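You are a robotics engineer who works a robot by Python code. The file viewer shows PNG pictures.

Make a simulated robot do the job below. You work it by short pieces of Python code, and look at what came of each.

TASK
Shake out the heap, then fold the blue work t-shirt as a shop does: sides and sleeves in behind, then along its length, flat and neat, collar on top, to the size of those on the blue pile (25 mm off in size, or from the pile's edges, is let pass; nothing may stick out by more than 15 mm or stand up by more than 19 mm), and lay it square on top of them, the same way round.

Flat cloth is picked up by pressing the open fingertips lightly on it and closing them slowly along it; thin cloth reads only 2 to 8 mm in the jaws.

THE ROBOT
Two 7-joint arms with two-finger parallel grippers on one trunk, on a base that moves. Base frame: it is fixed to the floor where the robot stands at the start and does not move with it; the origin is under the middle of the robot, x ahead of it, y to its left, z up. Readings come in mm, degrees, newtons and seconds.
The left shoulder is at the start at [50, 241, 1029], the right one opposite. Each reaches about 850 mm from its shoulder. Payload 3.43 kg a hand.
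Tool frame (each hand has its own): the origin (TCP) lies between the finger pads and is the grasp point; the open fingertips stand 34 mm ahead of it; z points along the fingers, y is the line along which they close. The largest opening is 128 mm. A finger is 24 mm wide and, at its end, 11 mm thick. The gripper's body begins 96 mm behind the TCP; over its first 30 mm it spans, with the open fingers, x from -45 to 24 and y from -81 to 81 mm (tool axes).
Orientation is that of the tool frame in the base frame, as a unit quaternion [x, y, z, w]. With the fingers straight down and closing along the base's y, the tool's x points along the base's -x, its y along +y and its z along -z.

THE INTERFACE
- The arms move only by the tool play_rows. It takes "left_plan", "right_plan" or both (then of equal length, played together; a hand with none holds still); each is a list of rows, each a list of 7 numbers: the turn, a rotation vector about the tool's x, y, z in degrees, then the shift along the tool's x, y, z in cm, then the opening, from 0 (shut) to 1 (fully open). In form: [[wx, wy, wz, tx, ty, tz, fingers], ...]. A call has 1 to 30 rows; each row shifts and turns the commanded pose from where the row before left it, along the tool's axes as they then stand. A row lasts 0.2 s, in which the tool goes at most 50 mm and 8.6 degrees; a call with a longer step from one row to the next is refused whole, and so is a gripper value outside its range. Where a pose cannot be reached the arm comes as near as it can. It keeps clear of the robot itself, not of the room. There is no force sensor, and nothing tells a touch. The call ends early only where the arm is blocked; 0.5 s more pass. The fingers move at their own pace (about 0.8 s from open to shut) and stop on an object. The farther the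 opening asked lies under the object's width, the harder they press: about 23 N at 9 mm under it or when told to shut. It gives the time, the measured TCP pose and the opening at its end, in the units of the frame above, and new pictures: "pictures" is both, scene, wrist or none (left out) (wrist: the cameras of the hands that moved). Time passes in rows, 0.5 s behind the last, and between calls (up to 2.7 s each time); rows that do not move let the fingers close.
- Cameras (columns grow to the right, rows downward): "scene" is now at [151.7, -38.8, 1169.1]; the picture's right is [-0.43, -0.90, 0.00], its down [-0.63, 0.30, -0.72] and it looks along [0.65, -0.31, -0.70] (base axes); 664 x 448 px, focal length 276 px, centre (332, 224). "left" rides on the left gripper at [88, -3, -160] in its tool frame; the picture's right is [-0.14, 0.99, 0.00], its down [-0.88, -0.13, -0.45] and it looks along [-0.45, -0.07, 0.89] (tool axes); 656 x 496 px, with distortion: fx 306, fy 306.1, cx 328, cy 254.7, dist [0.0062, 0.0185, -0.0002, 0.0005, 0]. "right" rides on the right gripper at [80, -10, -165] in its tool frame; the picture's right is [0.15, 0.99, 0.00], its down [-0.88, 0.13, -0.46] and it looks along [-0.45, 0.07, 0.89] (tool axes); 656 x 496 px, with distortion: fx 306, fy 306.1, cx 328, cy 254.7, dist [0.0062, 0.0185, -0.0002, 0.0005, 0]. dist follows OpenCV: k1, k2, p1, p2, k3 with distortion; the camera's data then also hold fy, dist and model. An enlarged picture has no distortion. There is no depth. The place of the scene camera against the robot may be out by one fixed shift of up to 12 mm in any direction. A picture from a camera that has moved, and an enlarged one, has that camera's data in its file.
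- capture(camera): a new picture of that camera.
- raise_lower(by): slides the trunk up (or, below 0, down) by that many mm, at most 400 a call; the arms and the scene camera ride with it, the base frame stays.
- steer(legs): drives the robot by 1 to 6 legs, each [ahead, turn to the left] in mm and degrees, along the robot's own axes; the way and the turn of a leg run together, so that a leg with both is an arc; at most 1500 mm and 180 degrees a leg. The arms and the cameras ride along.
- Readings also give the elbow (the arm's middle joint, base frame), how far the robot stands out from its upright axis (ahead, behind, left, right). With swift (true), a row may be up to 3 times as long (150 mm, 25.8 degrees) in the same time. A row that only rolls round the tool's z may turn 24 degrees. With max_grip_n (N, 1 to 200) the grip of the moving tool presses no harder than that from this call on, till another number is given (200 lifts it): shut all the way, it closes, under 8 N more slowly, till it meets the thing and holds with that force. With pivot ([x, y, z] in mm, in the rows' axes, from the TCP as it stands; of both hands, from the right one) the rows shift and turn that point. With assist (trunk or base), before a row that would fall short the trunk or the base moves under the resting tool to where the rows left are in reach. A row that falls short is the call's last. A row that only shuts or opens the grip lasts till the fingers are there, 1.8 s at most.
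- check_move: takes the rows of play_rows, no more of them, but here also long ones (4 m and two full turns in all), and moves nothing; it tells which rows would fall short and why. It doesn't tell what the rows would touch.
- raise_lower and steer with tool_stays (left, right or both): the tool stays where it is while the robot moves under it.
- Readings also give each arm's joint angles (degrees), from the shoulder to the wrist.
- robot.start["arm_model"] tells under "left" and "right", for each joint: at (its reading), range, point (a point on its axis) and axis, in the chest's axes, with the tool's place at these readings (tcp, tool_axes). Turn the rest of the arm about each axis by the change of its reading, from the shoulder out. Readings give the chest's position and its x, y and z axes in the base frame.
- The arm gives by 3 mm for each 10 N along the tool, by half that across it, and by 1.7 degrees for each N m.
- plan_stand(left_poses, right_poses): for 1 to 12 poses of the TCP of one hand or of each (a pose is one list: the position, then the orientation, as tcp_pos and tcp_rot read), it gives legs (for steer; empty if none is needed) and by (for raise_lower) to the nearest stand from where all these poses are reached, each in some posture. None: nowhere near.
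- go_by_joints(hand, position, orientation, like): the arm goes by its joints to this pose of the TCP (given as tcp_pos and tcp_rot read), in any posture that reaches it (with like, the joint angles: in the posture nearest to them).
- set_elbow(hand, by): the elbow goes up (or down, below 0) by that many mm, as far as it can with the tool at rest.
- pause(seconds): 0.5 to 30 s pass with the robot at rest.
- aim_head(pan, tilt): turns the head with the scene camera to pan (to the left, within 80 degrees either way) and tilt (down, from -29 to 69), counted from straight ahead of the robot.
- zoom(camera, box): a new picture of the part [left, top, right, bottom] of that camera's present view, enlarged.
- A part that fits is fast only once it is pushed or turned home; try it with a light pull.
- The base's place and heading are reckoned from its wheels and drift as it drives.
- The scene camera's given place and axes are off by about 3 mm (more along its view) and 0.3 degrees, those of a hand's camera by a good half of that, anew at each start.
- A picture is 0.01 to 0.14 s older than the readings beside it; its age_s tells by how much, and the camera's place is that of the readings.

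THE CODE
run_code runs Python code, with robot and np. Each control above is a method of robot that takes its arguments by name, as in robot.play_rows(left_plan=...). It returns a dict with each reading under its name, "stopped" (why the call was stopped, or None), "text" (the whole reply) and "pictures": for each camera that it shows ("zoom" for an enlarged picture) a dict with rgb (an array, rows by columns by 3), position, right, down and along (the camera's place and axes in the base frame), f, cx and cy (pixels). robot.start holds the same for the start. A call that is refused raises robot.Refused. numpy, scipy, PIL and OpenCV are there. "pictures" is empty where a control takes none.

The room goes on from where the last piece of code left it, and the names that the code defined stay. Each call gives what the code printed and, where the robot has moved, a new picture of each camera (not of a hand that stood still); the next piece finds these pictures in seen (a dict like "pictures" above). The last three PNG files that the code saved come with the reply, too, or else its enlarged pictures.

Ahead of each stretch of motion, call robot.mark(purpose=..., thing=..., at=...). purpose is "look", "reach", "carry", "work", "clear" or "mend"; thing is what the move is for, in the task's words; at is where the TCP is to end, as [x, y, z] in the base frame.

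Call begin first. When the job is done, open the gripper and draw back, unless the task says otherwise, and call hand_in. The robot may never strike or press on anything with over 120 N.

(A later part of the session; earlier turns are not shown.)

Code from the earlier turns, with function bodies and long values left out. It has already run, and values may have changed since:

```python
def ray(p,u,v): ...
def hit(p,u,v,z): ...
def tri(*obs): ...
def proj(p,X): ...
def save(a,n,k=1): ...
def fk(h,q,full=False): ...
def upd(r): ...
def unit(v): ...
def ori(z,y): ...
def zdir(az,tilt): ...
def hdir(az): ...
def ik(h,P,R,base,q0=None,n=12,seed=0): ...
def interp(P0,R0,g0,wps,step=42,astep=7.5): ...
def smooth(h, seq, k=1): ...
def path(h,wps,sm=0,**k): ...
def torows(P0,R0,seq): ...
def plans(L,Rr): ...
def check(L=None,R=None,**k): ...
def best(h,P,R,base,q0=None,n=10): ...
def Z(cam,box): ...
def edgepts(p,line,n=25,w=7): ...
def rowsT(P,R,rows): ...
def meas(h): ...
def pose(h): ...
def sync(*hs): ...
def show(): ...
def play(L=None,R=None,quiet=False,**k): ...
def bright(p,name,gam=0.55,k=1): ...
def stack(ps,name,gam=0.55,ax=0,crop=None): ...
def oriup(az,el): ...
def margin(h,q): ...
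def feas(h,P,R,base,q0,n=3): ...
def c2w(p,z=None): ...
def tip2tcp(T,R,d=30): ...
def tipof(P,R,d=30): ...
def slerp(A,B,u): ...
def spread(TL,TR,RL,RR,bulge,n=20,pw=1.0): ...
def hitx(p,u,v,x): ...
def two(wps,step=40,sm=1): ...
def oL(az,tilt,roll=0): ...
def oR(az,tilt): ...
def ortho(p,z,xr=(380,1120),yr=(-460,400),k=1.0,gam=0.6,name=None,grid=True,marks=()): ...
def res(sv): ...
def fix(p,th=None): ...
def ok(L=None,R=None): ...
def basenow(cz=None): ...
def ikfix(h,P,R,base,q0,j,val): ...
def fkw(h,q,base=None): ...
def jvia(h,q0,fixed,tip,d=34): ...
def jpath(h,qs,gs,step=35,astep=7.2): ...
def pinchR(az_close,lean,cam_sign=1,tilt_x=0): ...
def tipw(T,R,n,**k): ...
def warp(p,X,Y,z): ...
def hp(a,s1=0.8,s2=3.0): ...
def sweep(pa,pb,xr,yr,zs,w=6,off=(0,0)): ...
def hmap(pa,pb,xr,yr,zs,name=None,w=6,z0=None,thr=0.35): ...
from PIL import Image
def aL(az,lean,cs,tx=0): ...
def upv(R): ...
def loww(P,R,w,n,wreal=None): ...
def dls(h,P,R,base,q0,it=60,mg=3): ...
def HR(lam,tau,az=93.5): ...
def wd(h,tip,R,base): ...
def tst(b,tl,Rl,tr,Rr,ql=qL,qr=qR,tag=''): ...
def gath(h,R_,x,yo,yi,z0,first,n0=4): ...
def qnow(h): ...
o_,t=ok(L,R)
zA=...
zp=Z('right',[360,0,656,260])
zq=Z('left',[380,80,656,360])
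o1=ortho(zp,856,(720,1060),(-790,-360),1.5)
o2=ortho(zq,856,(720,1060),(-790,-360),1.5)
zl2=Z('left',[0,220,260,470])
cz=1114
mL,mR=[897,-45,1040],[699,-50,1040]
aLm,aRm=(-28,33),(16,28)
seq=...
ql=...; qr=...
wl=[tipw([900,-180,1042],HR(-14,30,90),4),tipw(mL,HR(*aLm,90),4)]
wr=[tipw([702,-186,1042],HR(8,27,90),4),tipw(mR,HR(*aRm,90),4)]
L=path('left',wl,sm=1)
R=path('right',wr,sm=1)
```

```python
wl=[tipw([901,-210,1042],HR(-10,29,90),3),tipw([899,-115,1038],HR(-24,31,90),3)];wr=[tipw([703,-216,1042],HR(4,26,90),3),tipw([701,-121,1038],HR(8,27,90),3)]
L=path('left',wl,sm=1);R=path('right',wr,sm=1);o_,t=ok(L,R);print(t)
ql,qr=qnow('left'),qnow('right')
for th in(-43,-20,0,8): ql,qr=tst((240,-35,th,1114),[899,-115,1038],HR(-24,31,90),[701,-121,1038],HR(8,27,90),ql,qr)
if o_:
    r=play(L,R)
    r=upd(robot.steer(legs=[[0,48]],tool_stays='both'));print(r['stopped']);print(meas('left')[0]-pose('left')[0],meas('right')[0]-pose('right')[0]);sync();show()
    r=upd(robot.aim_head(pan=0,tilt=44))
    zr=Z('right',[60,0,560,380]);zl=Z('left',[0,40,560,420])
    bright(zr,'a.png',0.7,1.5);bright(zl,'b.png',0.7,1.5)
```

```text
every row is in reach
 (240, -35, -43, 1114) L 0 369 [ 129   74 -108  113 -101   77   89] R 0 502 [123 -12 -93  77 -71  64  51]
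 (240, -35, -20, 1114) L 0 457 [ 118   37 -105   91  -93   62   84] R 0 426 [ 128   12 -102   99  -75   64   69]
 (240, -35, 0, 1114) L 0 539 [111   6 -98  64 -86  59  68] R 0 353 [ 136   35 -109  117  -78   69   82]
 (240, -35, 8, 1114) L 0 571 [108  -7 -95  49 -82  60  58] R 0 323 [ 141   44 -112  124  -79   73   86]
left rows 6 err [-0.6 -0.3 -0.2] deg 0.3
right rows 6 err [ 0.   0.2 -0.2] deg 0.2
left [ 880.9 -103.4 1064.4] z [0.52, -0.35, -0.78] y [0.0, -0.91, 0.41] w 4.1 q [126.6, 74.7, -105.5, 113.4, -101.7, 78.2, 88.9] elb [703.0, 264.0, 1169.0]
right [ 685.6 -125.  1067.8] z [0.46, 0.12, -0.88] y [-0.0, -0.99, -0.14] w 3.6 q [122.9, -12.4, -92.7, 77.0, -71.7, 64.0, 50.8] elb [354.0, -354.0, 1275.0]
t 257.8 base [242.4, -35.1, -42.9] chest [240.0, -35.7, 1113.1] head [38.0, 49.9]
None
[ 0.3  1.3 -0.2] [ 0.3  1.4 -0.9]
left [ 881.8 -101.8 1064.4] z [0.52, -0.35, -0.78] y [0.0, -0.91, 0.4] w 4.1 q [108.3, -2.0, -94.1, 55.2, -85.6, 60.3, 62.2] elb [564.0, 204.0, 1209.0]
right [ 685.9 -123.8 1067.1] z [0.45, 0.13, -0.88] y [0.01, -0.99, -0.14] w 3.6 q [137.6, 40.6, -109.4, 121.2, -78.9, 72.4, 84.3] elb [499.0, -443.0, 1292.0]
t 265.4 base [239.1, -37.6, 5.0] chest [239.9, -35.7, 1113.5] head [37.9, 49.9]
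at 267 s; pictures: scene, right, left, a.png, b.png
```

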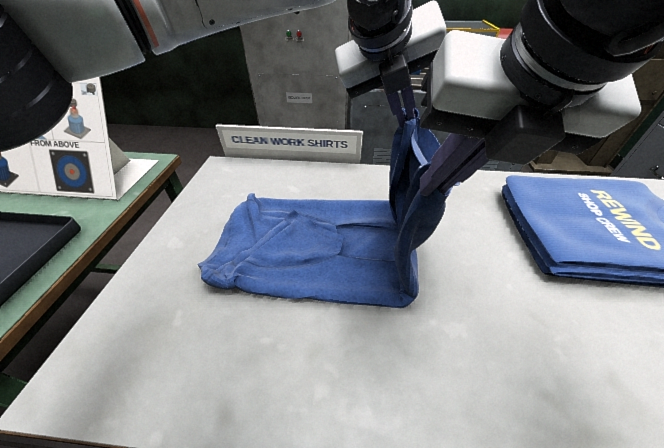

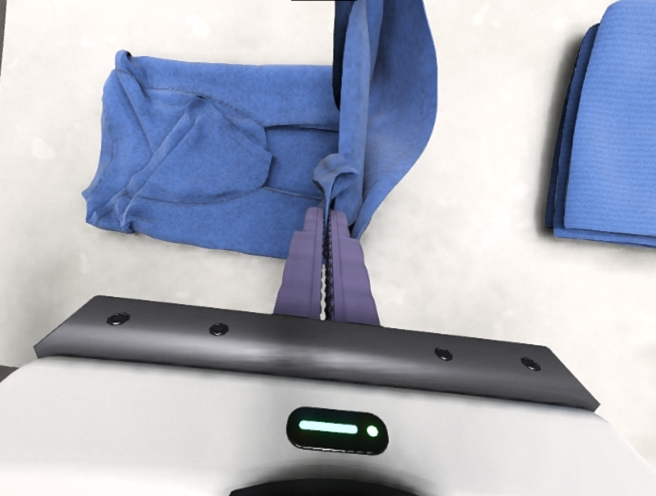

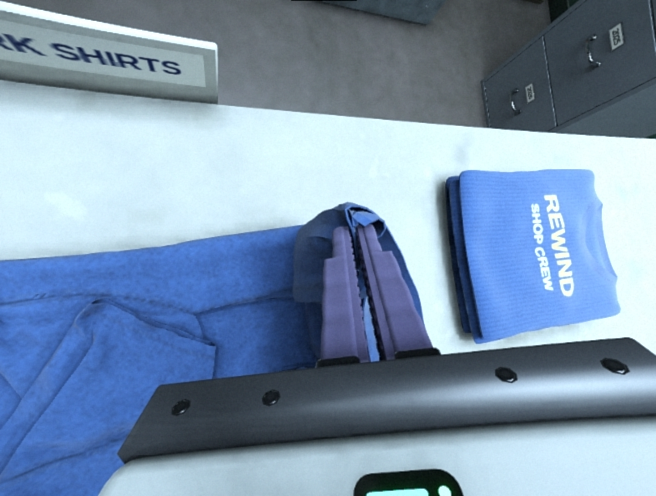

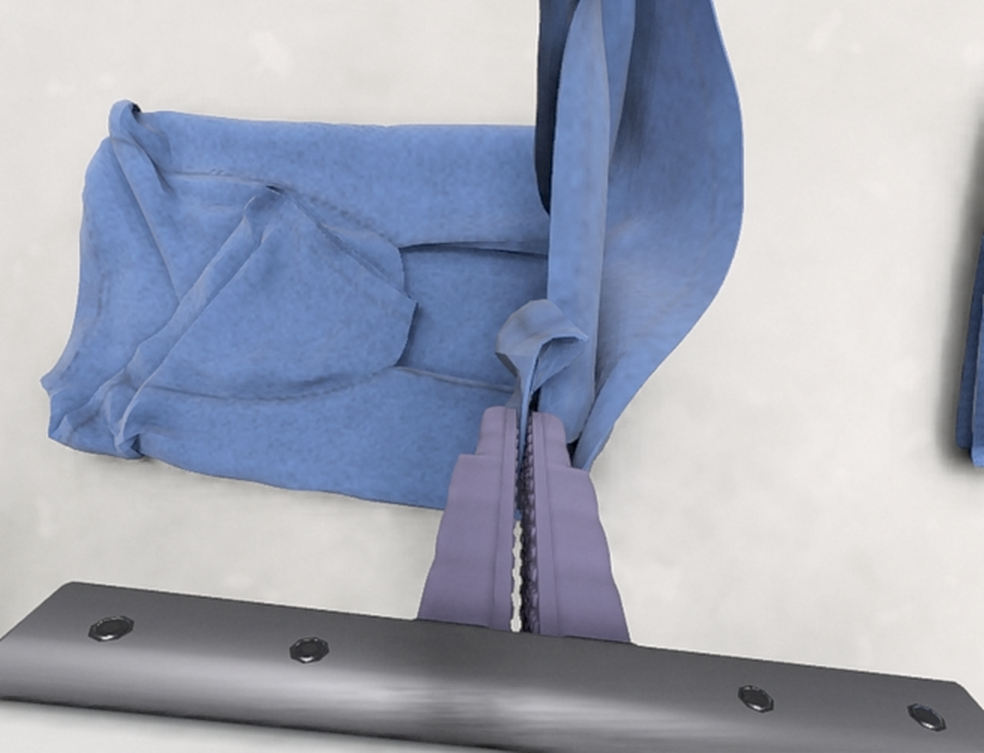

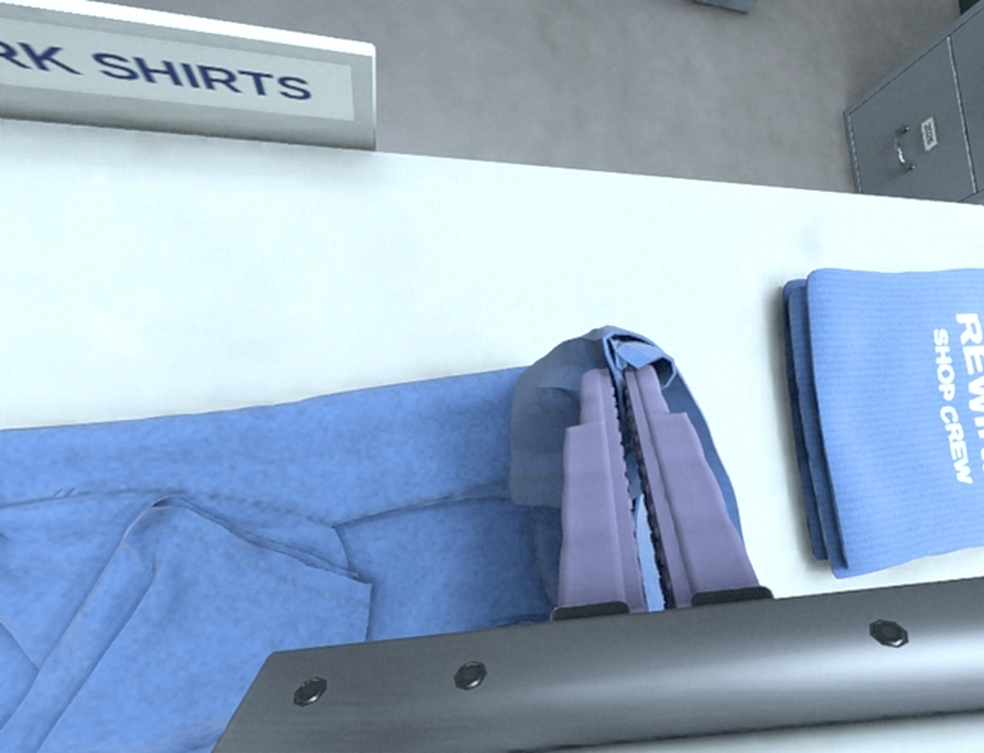

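```python
zr2=Z('right',[60,20,420,290]);o=ortho(zr2,810,(620,1000),(-200,300),2,name='a.png')
zA=Z('scene',[180,100,480,330]);bright(zA,'b.png',0.7,1.5)
def arc(lr,tr=28,yend=190):
    wl=[tipw([896,-20,1030],HR(-28,31,90),3),tipw([892,80,995],HR(-33,31,90),3),tipw([889,155,920],HR(-37,31,90),3),tipw([888,yend,840],HR(-40,31,90),3)]
    wr=[tipw([698,-24,1030],HR(5+0.2*lr,27,90),3),tipw([694,77,995],HR(2+0.4*lr,27,90),3),tipw([691,152,920],HR(0.7*lr,tr,90),3),tipw([690,yend-2,840],HR(lr,tr,90),3)]
    return path('left',wl,sm=1),path('right',wr,sm=1)
for lr in (10,0,-10,-20):
    print(lr,ok(*arc(lr))[1][:230])
```

```text
10 every row is in reach
0 right hand would fall short: row 11, 12 (row 11: the arm would meet the robot's body; short by 28.0 mm and 0.0 degrees; no clear posture reaches the last pose from here; it does with the tool turned by [13.0, 0.0, 7.0] degrees abo
-10 right hand would fall short: row 9, 10, 11, 12 (row 9: the arm would meet the robot's body; short by 21.0 mm and 1.0 degrees; no clear posture reaches the last pose from here; it does with the tool turned by [26.0, 2.0, 14.0] degr
-20 right hand would fall short: row 8, 9, 10, 11, 12 (row 8: the arm would meet the robot's body; short by 12.0 mm and 1.0 degrees; no clear posture reaches the last pose from here; it does with the tool turned by [26.0, 5.0, 13.0] d
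at 267 s; pictures: scene, a.png, b.png
```

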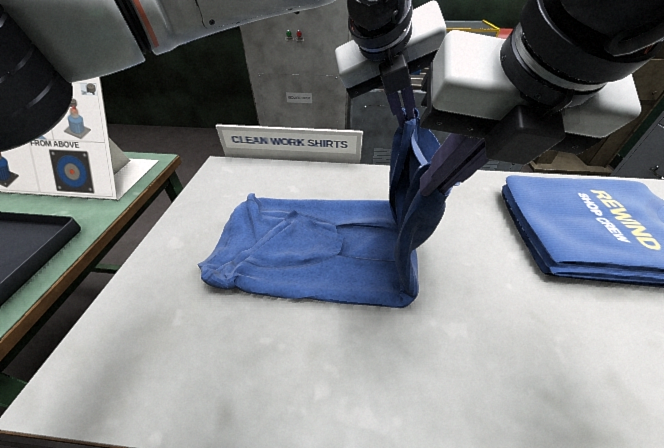

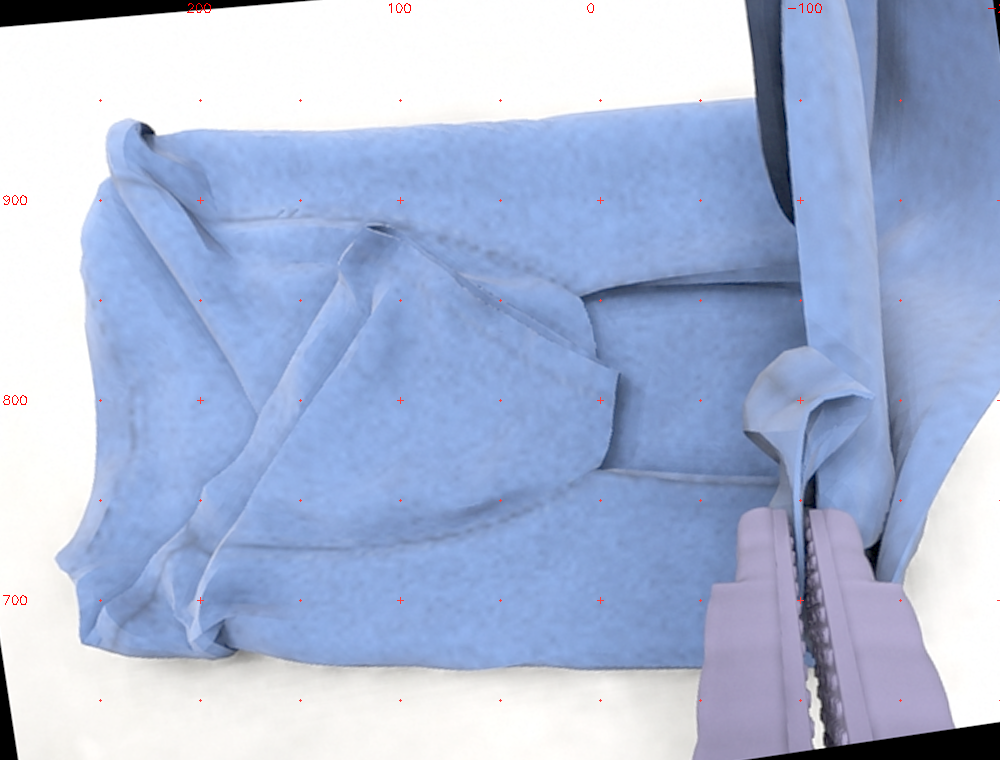

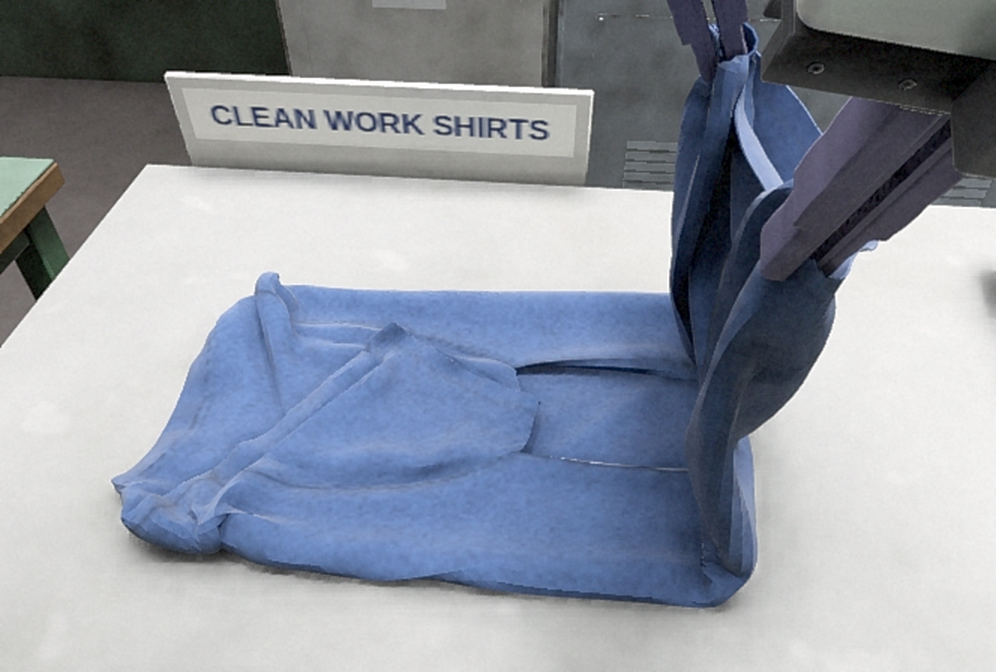

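```python
wl=[tipw([896,-30,1032],HR(-28,32,90),2),tipw([894,40,1012],HR(-31,33,90),2)];wr=[tipw([698,-34,1032],HR(5,27,90),2),tipw([697,37,1012],HR(0,27,90),2)]
L=path('left',wl,sm=1);R=path('right',wr,sm=1);o_,t=ok(L,R);print(t)
if o_:
    r=play(L,R,quiet=True)
    r=upd(robot.steer(legs=[[0,19]],tool_stays='both'));print(r['stopped']);print(meas('left')[0]-pose('left')[0],meas('right')[0]-pose('right')[0]);sync();show()
def arc(lr,tr=28,yend=185,ll=-40):
    wl=[tipw([892,105,965],HR(-34,33,90),2),tipw([890,155,900],HR(-37,33,90),3),tipw([889,yend,845],HR(ll,33,90),3)]
    wr=[tipw([695,102,965],HR(0.4*lr,27,90),2),tipw([694,152,900],HR(0.7*lr,tr,90),3),tipw([693,yend-2,845],HR(lr,tr,90),3)]
    return path('left',wl,sm=1),path('right',wr,sm=1)
for lr,tr in ((-5,28),(-12,28),(-18,28),(-24,28),(-18,22)):
    print(lr,tr,ok(*arc(lr,tr,200))[1][:200])
```

```text
every row is in reach
None
[-0.5  1.2 -0.1] [-0.8  1.   1. ]
left [ 875.    55.9 1036.3] z [0.55, -0.43, -0.72] y [0.0, -0.86, 0.52] w 4.1 q [98.7, -3.8, -85.9, 50.4, -78.9, 54.5, 38.6] elb [481.0, 292.0, 1161.0]
right [ 680.8   38.  1043.3] z [0.46, 0.0, -0.89] y [0.0, -1.0, -0.0] w 3.6 q [138.7, 23.7, -113.8, 115.4, -76.4, 79.6, 106.4] elb [609.0, -252.0, 1327.0]
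t 272.5 base [235.9, -32.0, 24.2] chest [239.9, -35.4, 1113.3] head [0.0, 44.0]
-5 28 every row is in reach
-12 28 every row is in reach
-18 28 every row is in reach
-24 28 right hand would fall short: row 8 (row 8: the arm would meet the robot's body; short by 25.0 mm and 2.0 degrees; no clear posture reaches the last pose from here; it does with the tool turned by [13.
-18 22 every row is in reach
at 273 s; pictures: scene, right, left
```

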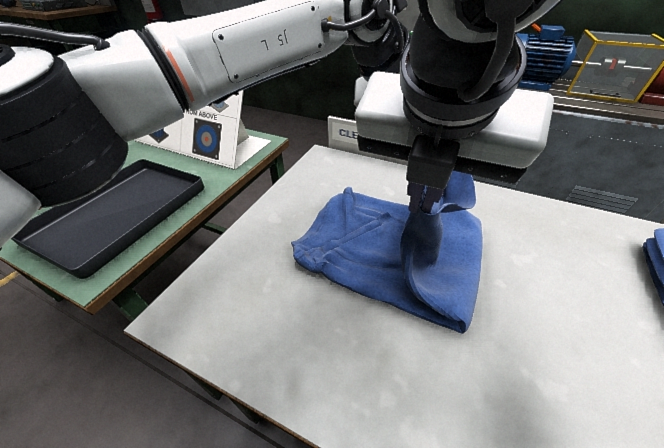

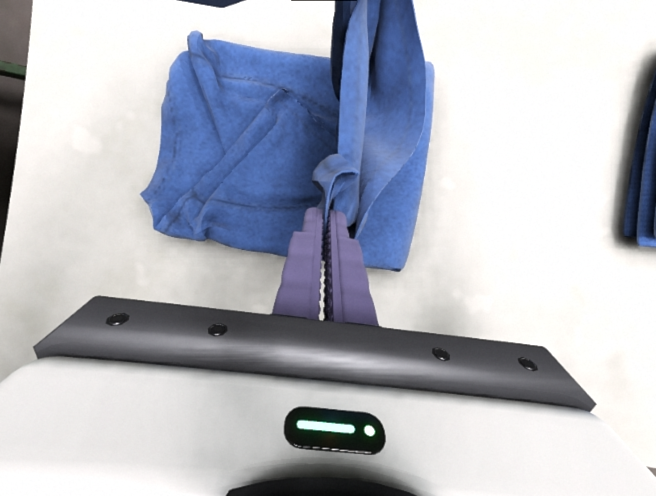

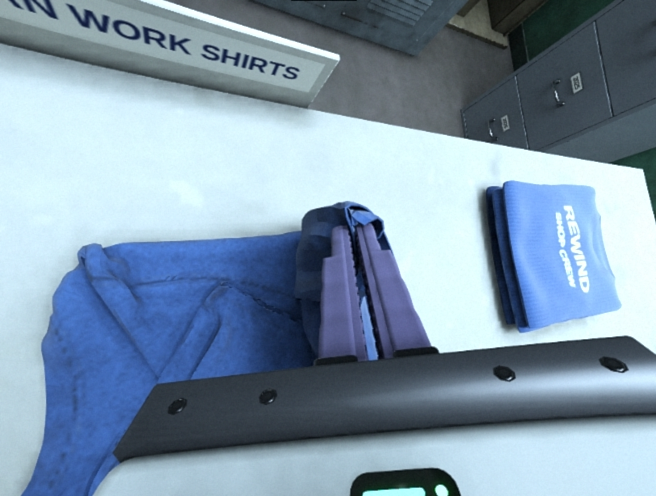

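```python
zr2=Z('right',[120,10,460,290]);o=ortho(zr2,812,(620,1000),(-200,300),2,name='a.png')
zA=Z('scene',[270,150,510,350]);bright(zA,'b.png',0.7,1.5)
```

```text
at 273 s; pictures: a.png, b.png
```

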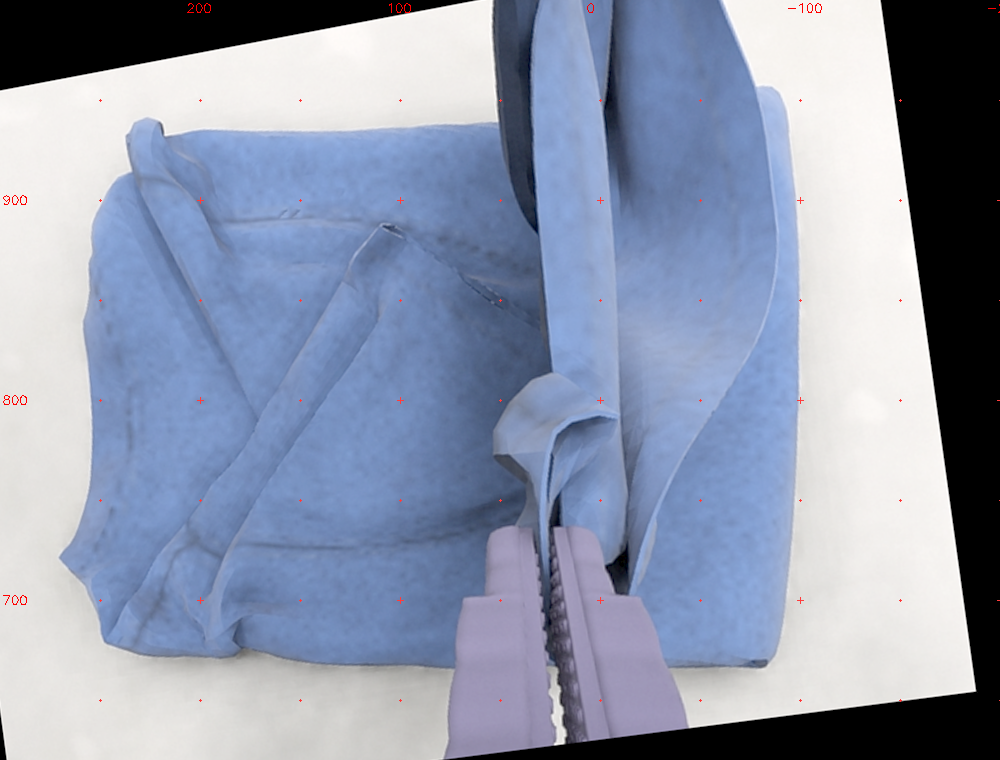

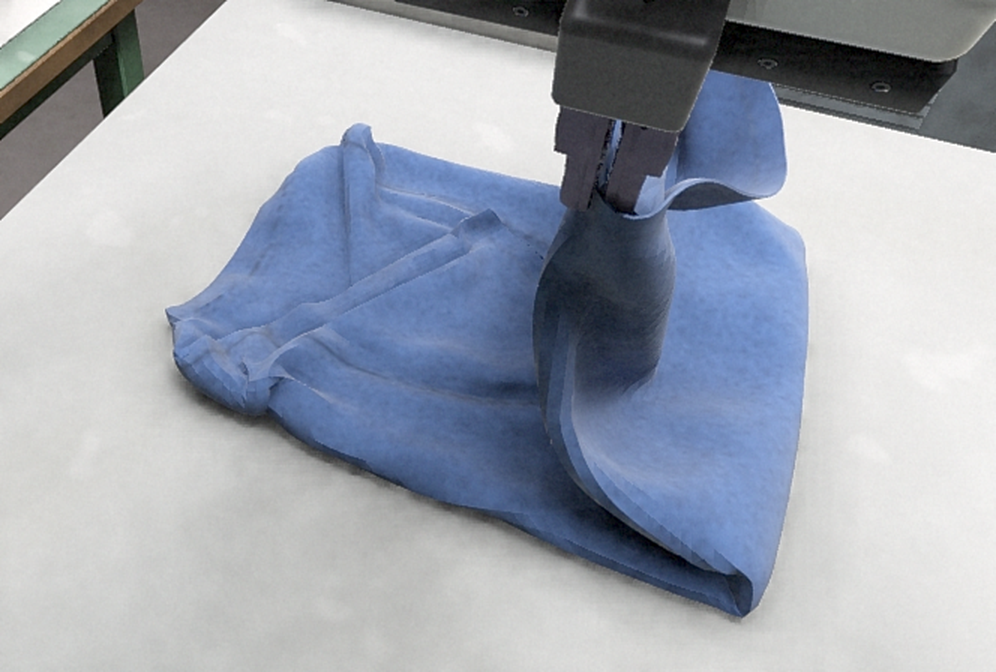

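```python
wl=[tipw([892,110,962],HR(-34,33,90),2),tipw([890,160,900],HR(-37,33,90),3),tipw([889,183,852],HR(-40,33,90),2)]
wr=[tipw([695,107,962],HR(-7,27,90),2),tipw([694,157,900],HR(-13,26,90),3),tipw([693,180,852],HR(-18,25,90),2)]
L=path('left',wl,sm=1);R=path('right',wr,sm=1);o_,t=ok(L,R);print(t)
if o_:
    r=play(L,R)
    zr2=Z('right',[150,0,656,330]);o=ortho(zr2,815,(620,1000),(-200,300),2,name='a.png')
    zA=Z('scene',[270,150,510,350]);bright(zA,'b.png',0.7,1.5)
    o=ortho(fix(zA),815,(620,1000),(-200,300),2,name='c.png')
```

```text
every row is in reach
left rows 7 err [ 0.  -0.1 -0.1] deg 0.0
right rows 7 err [-1.2 -0.2  0.1] deg 0.2
left [870.5 201.2 873.7] z [0.54, -0.54, -0.64] y [-0.0, -0.77, 0.64] w 4.1 q [76.4, 11.1, -78.6, 46.9, -70.4, 48.2, 8.4] elb [444.0, 365.0, 1044.9]
right [677.4 189.3 881.4] z [0.43, -0.28, -0.86] y [0.0, -0.95, 0.31] w 3.6 q [106.4, -15.6, -117.4, 68.3, -83.8, 89.5, 99.0] elb [602.0, -27.0, 1188.0]
t 274.8 base [235.9, -32.0, 24.2] chest [239.7, -35.8, 1113.3] head [0.0, 44.0]
at 275 s; pictures: scene, right, left, a.png, b.png, c.png
```

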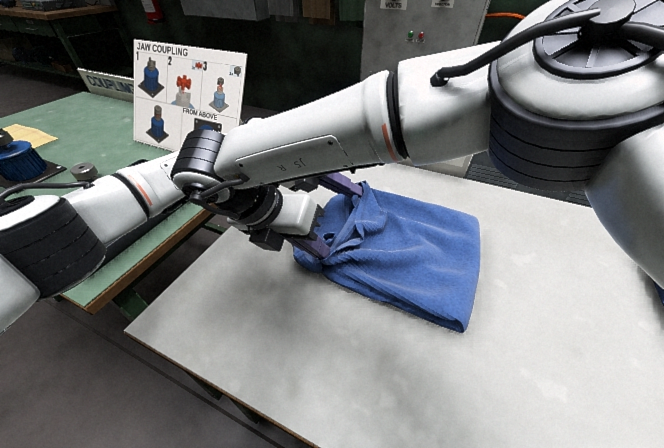

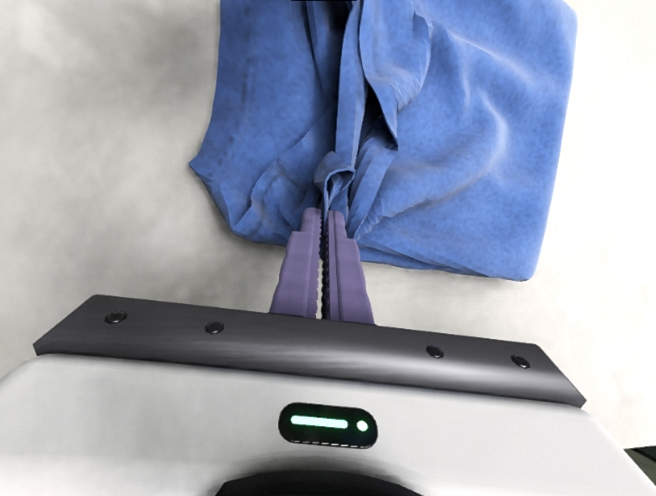

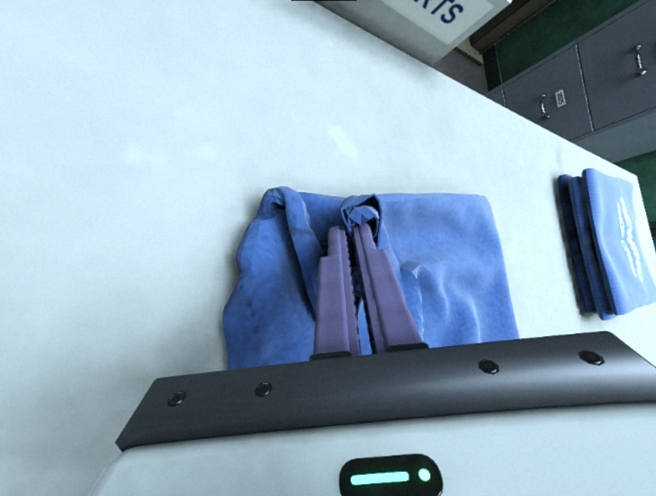

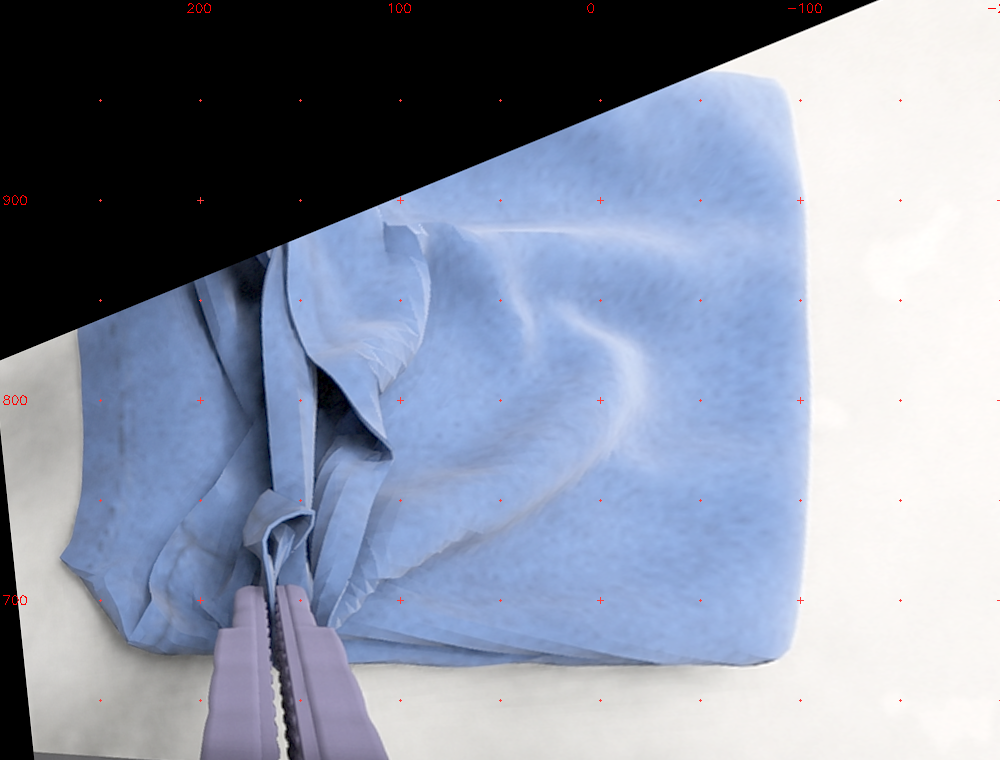

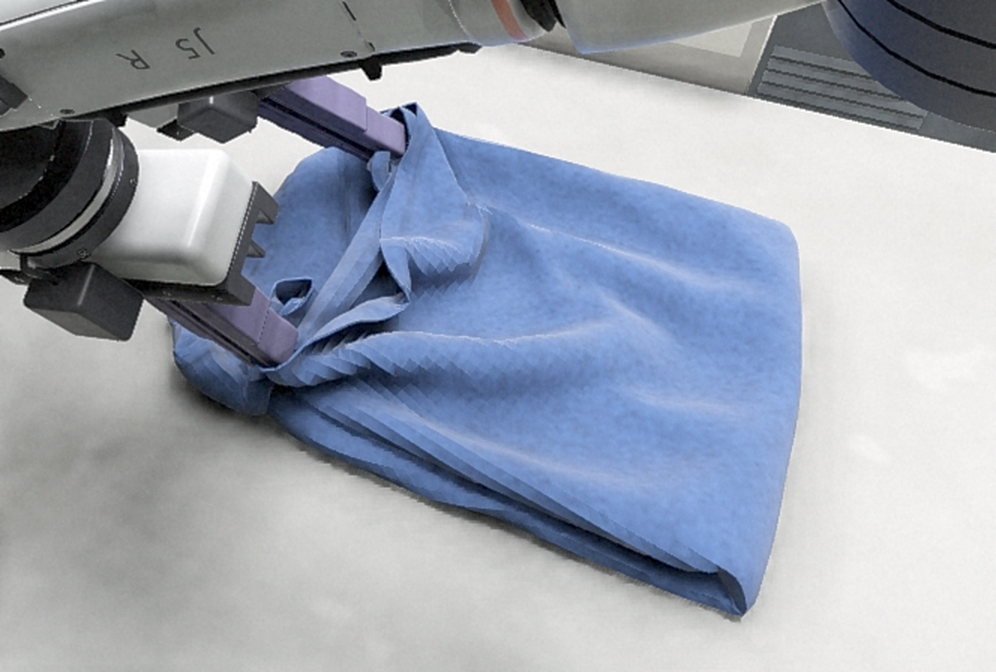

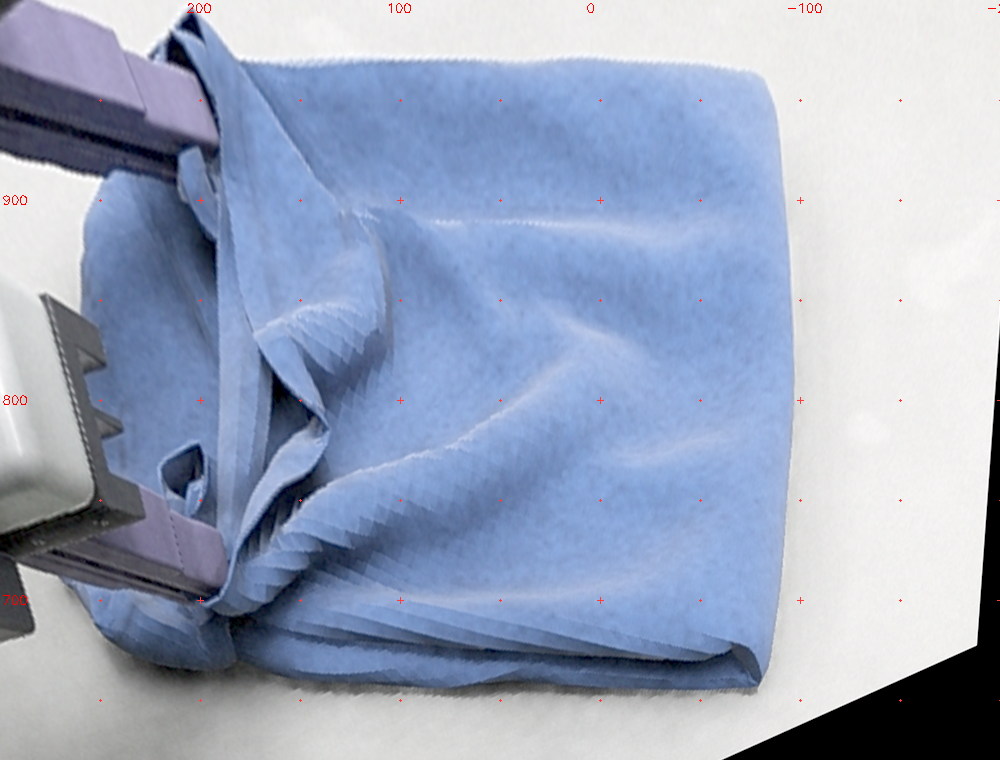

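```python
RLe=HR(-40,33,90);RRe=HR(-17,24,90)
wl=[tipw([890,200,843],RLe,2),tipw([891,208,835],RLe,2)];wr=[tipw([692,196,845],RRe,2),tipw([691,204,838],RRe,2)]
L=path('left',wl);R=path('right',wr);o_,t=ok(L,R);print(t)
wl2=wl+[tipw([891,210,836],RLe,3,g=20/128),tipw([889,226,842],RLe,2,g=28/128),tipw([880,250,880],HR(-35,30,90),2,g=30/128),tipw([865,255,925],HR(-28,25,90),2,g=30/128)]
wr2=wr+[tipw([691,207,838],RRe,3,g=22/128),tipw([691,216,850],HR(-12,24,90),2,g=28/128),tipw([686,218,885],HR(-6,22,90),2,g=30/128),tipw([670,190,935],HR(0,18,90),2,g=30/128)]
print(ok(path('left',wl2),path('right',wr2)))
if o_:
    r=play(L,R)
    zr2=Z('right',[150,0,656,330]);o=ortho(zr2,815,(620,1000),(-200,300),2,name='a.png')
    zA=Z('scene',[270,150,510,350]);bright(zA,'b.png',0.7,1.5)
```

```text
every row is in reach
(True, 'every row is in reach')
left rows 4 err [ 0.  -0.7  0.4] deg 0.0
right rows 4 err [ 0.1 -0.8  0.2] deg 0.3
left [872.5 225.6 857.2] z [0.54, -0.54, -0.64] y [-0.0, -0.77, 0.64] w 4.1 q [74.8, 10.3, -76.5, 40.6, -68.3, 50.3, 1.3] elb [445.0, 360.0, 1038.0]
right [677.3 212.3 867.9] z [0.41, -0.27, -0.87] y [0.0, -0.96, 0.3] w 3.6 q [97.5, -17.5, -109.7, 59.8, -93.9, 94.9, 95.9] elb [602.0, -16.0, 1145.0]
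t 276.7 base [235.9, -32.0, 24.2] chest [239.8, -35.6, 1114.4] head [0.0, 44.0]
at 277 s; pictures: scene, right, left, a.png, b.png
```

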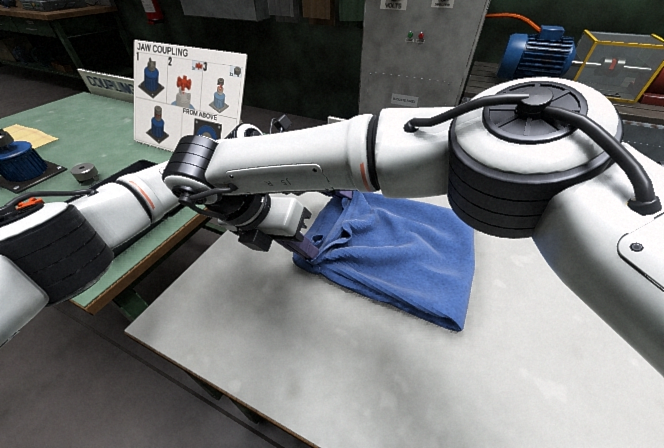

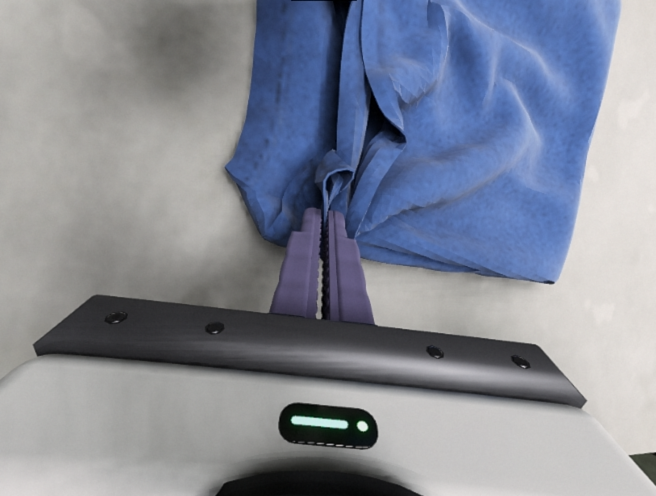

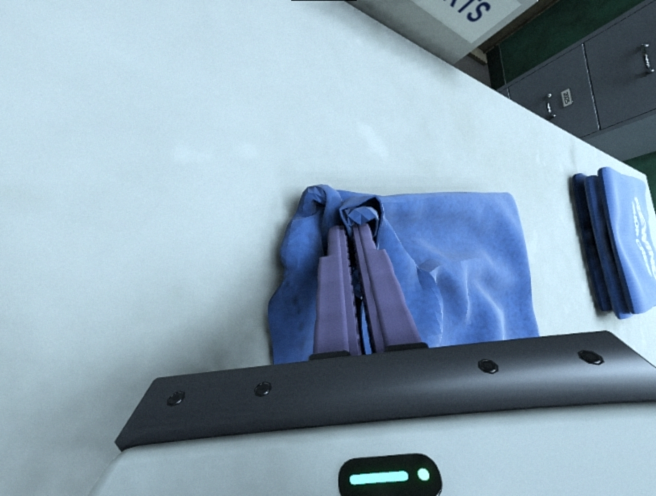

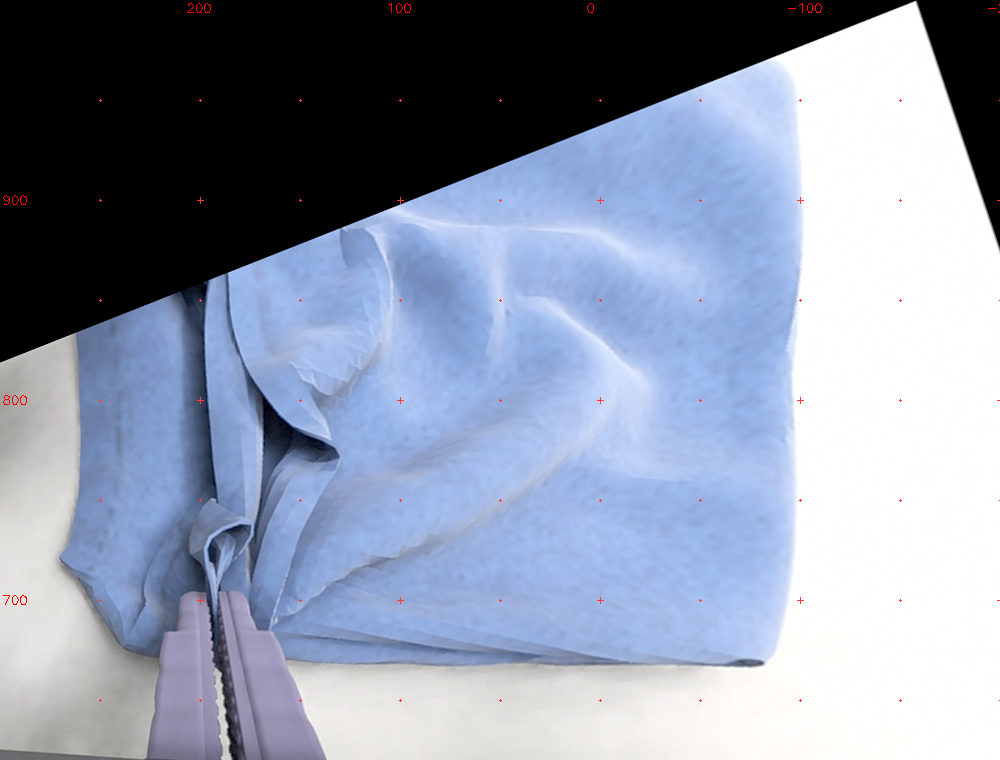

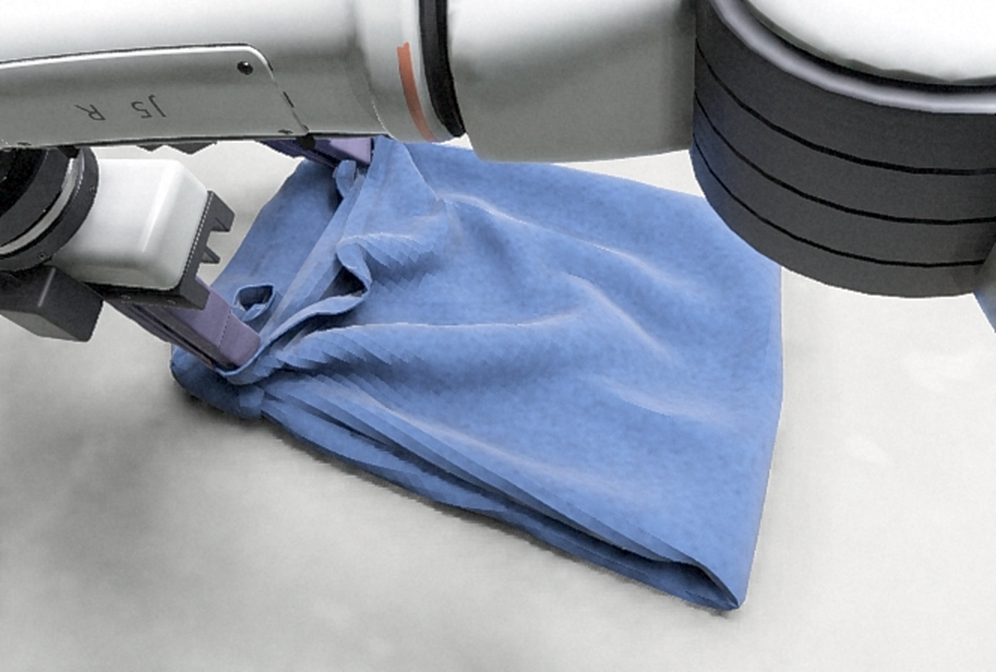

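```python
RRe=HR(-9,24,90)
wl=[tipw([892,222,838],RLe,2),tipw([893,232,835],RLe,2)];wr=[tipw([691,215,841],HR(-13,24,90),2),tipw([690,224,840],RRe,2)]
L=path('left',wl);R=path('right',wr);o_,t=ok(L,R);print(t)
if o_:
    r=play(L,R)
    zr2=Z('right',[150,0,656,330]);o=ortho(zr2,815,(620,1000),(-200,300),2,name='a.png')
    zl2=Z('left',[230,130,590,400]);bright(zl2,'c.png',0.7,1.5)
    zA=Z('scene',[270,150,510,350]);bright(zA,'b.png',0.7,1.5)
```

```text
every row is in reach
left rows 4 err [-0.4 -0.6 -0.2] deg 0.1
right rows 4 err [ 0.4 -0.5 -0.3] deg 0.1
left [874.1 249.7 856.6] z [0.54, -0.54, -0.64] y [-0.0, -0.76, 0.64] w 4.1 q [75.1, 9.5, -74.5, 34.6, -66.5, 53.5, -4.1] elb [447.0, 357.0, 1040.0]
right [676.6 228.4 870.4] z [0.41, -0.14, -0.9] y [0.0, -0.99, 0.16] w 3.6 q [98.4, -14.1, -107.7, 65.2, -95.9, 89.1, 101.0] elb [614.0, -29.0, 1151.0]
t 277.9 base [235.9, -32.0, 24.2] chest [239.9, -35.6, 1114.4] head [0.0, 44.0]
at 278 s; pictures: scene, right, left, a.png, c.png, b.png
```

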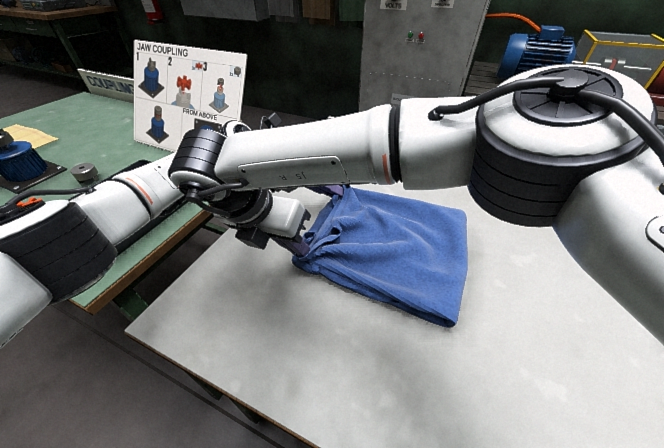

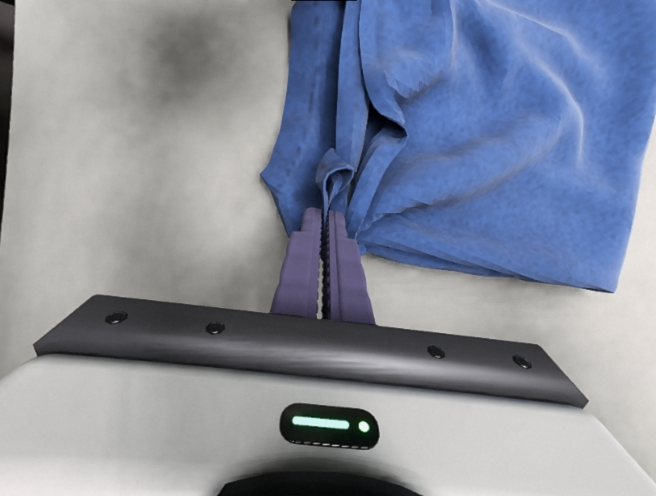

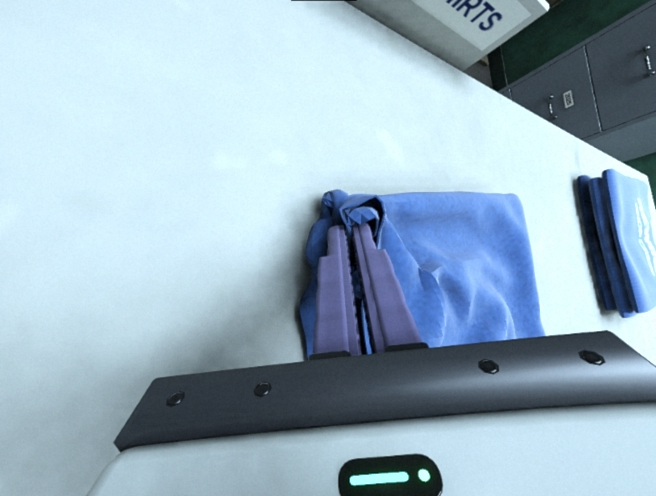

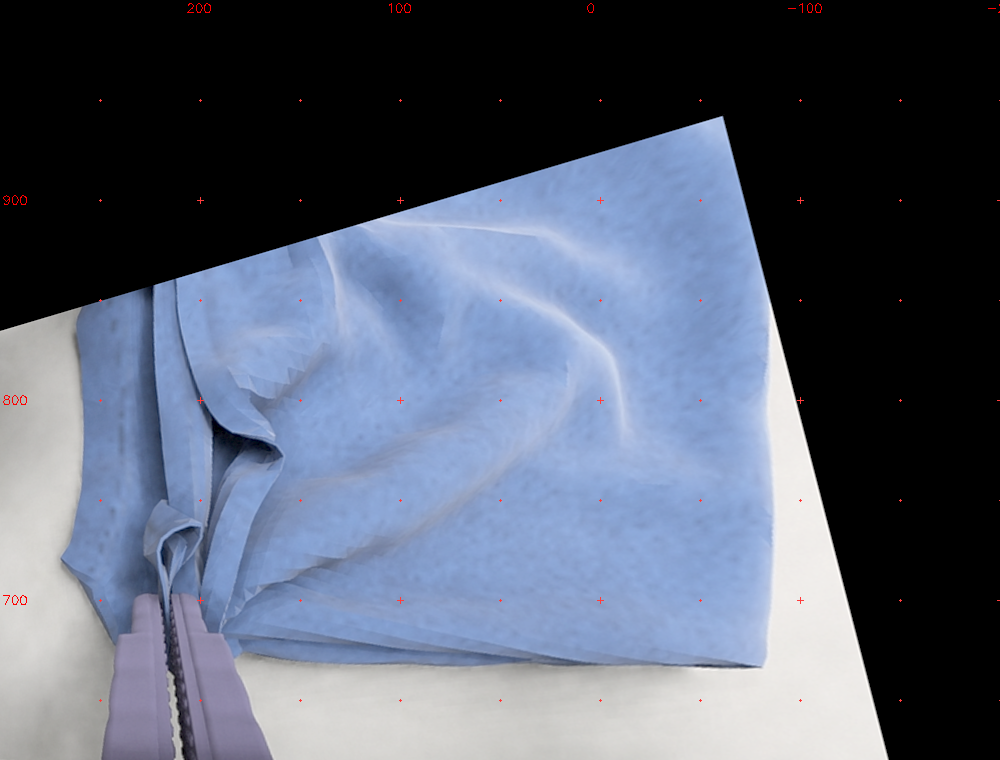

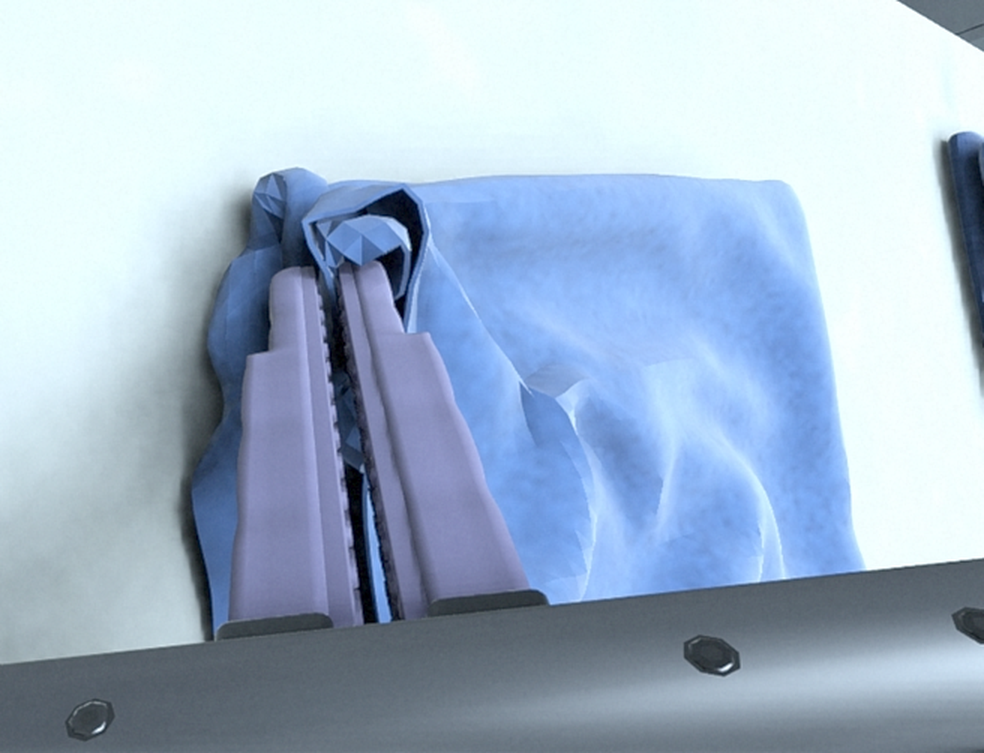

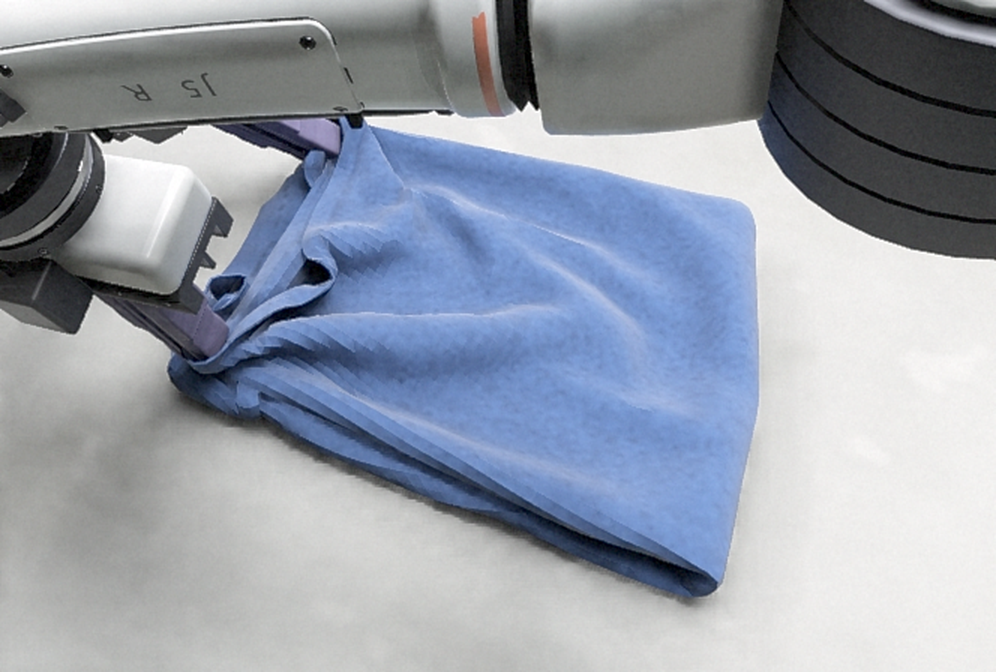

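```python
wl2=[tipw([893,234,838],RLe,3,g=18/128),tipw([888,250,846],RLe,2,g=22/128),tipw([872,268,885],HR(-35,30,90),2,g=26/128),tipw([830,245,945],HR(-22,16,90),3,g=30/128)]
wr2=[tipw([690,227,840],RRe,3,g=20/128),tipw([688,234,858],HR(-5,24,90),2,g=24/128),tipw([676,222,895],HR(0,22,90),2,g=28/128),tipw([650,95,940],HR(6,18,90),3,g=30/128)]
L=path('left',wl2);R=path('right',wr2);o_,t=ok(L,R);print(t)
if o_:
    robot.mark(purpose='clear',thing='hem of the t-shirt',at=[float(v) for v in L[-1][0]])
    r=play(L,R)
    zl2=Z('left',[130,60,600,400]);bright(zl2,'c.png',0.7,1.5)
    zA=Z('scene',[270,150,510,350]);bright(zA,'b.png',0.7,1.5)
    zr2=Z('right',[100,0,600,330]);o=ortho(zr2,825,(620,1000),(-200,300),2,name='a.png')
```

```text
every row is in reach
left rows 10 err [-0.1 -0.   0.2] deg 0.2
right rows 10 err [ 0.3 -0.5 -0.5] deg 0.3
left [820.5 257.2 975.5] z [0.28, -0.36, -0.89] y [0.0, -0.93, 0.38] w 30.4 q [95.0, 8.3, -83.7, 38.3, -72.7, 79.6, 8.9] elb [458.0, 354.0, 1143.0]
right [639.8  91.1 971.7] z [0.3, 0.1, -0.95] y [0.0, -0.99, -0.11] w 29.6 q [110.2, 22.3, -94.7, 114.9, -90.4, 87.5, 117.1] elb [677.0, -212.0, 1214.0]
t 280.9 base [235.9, -32.0, 24.2] chest [239.9, -35.3, 1114.4] head [0.0, 44.0]
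at 281 s; pictures: scene, right, left, c.png, b.png, a.png
```

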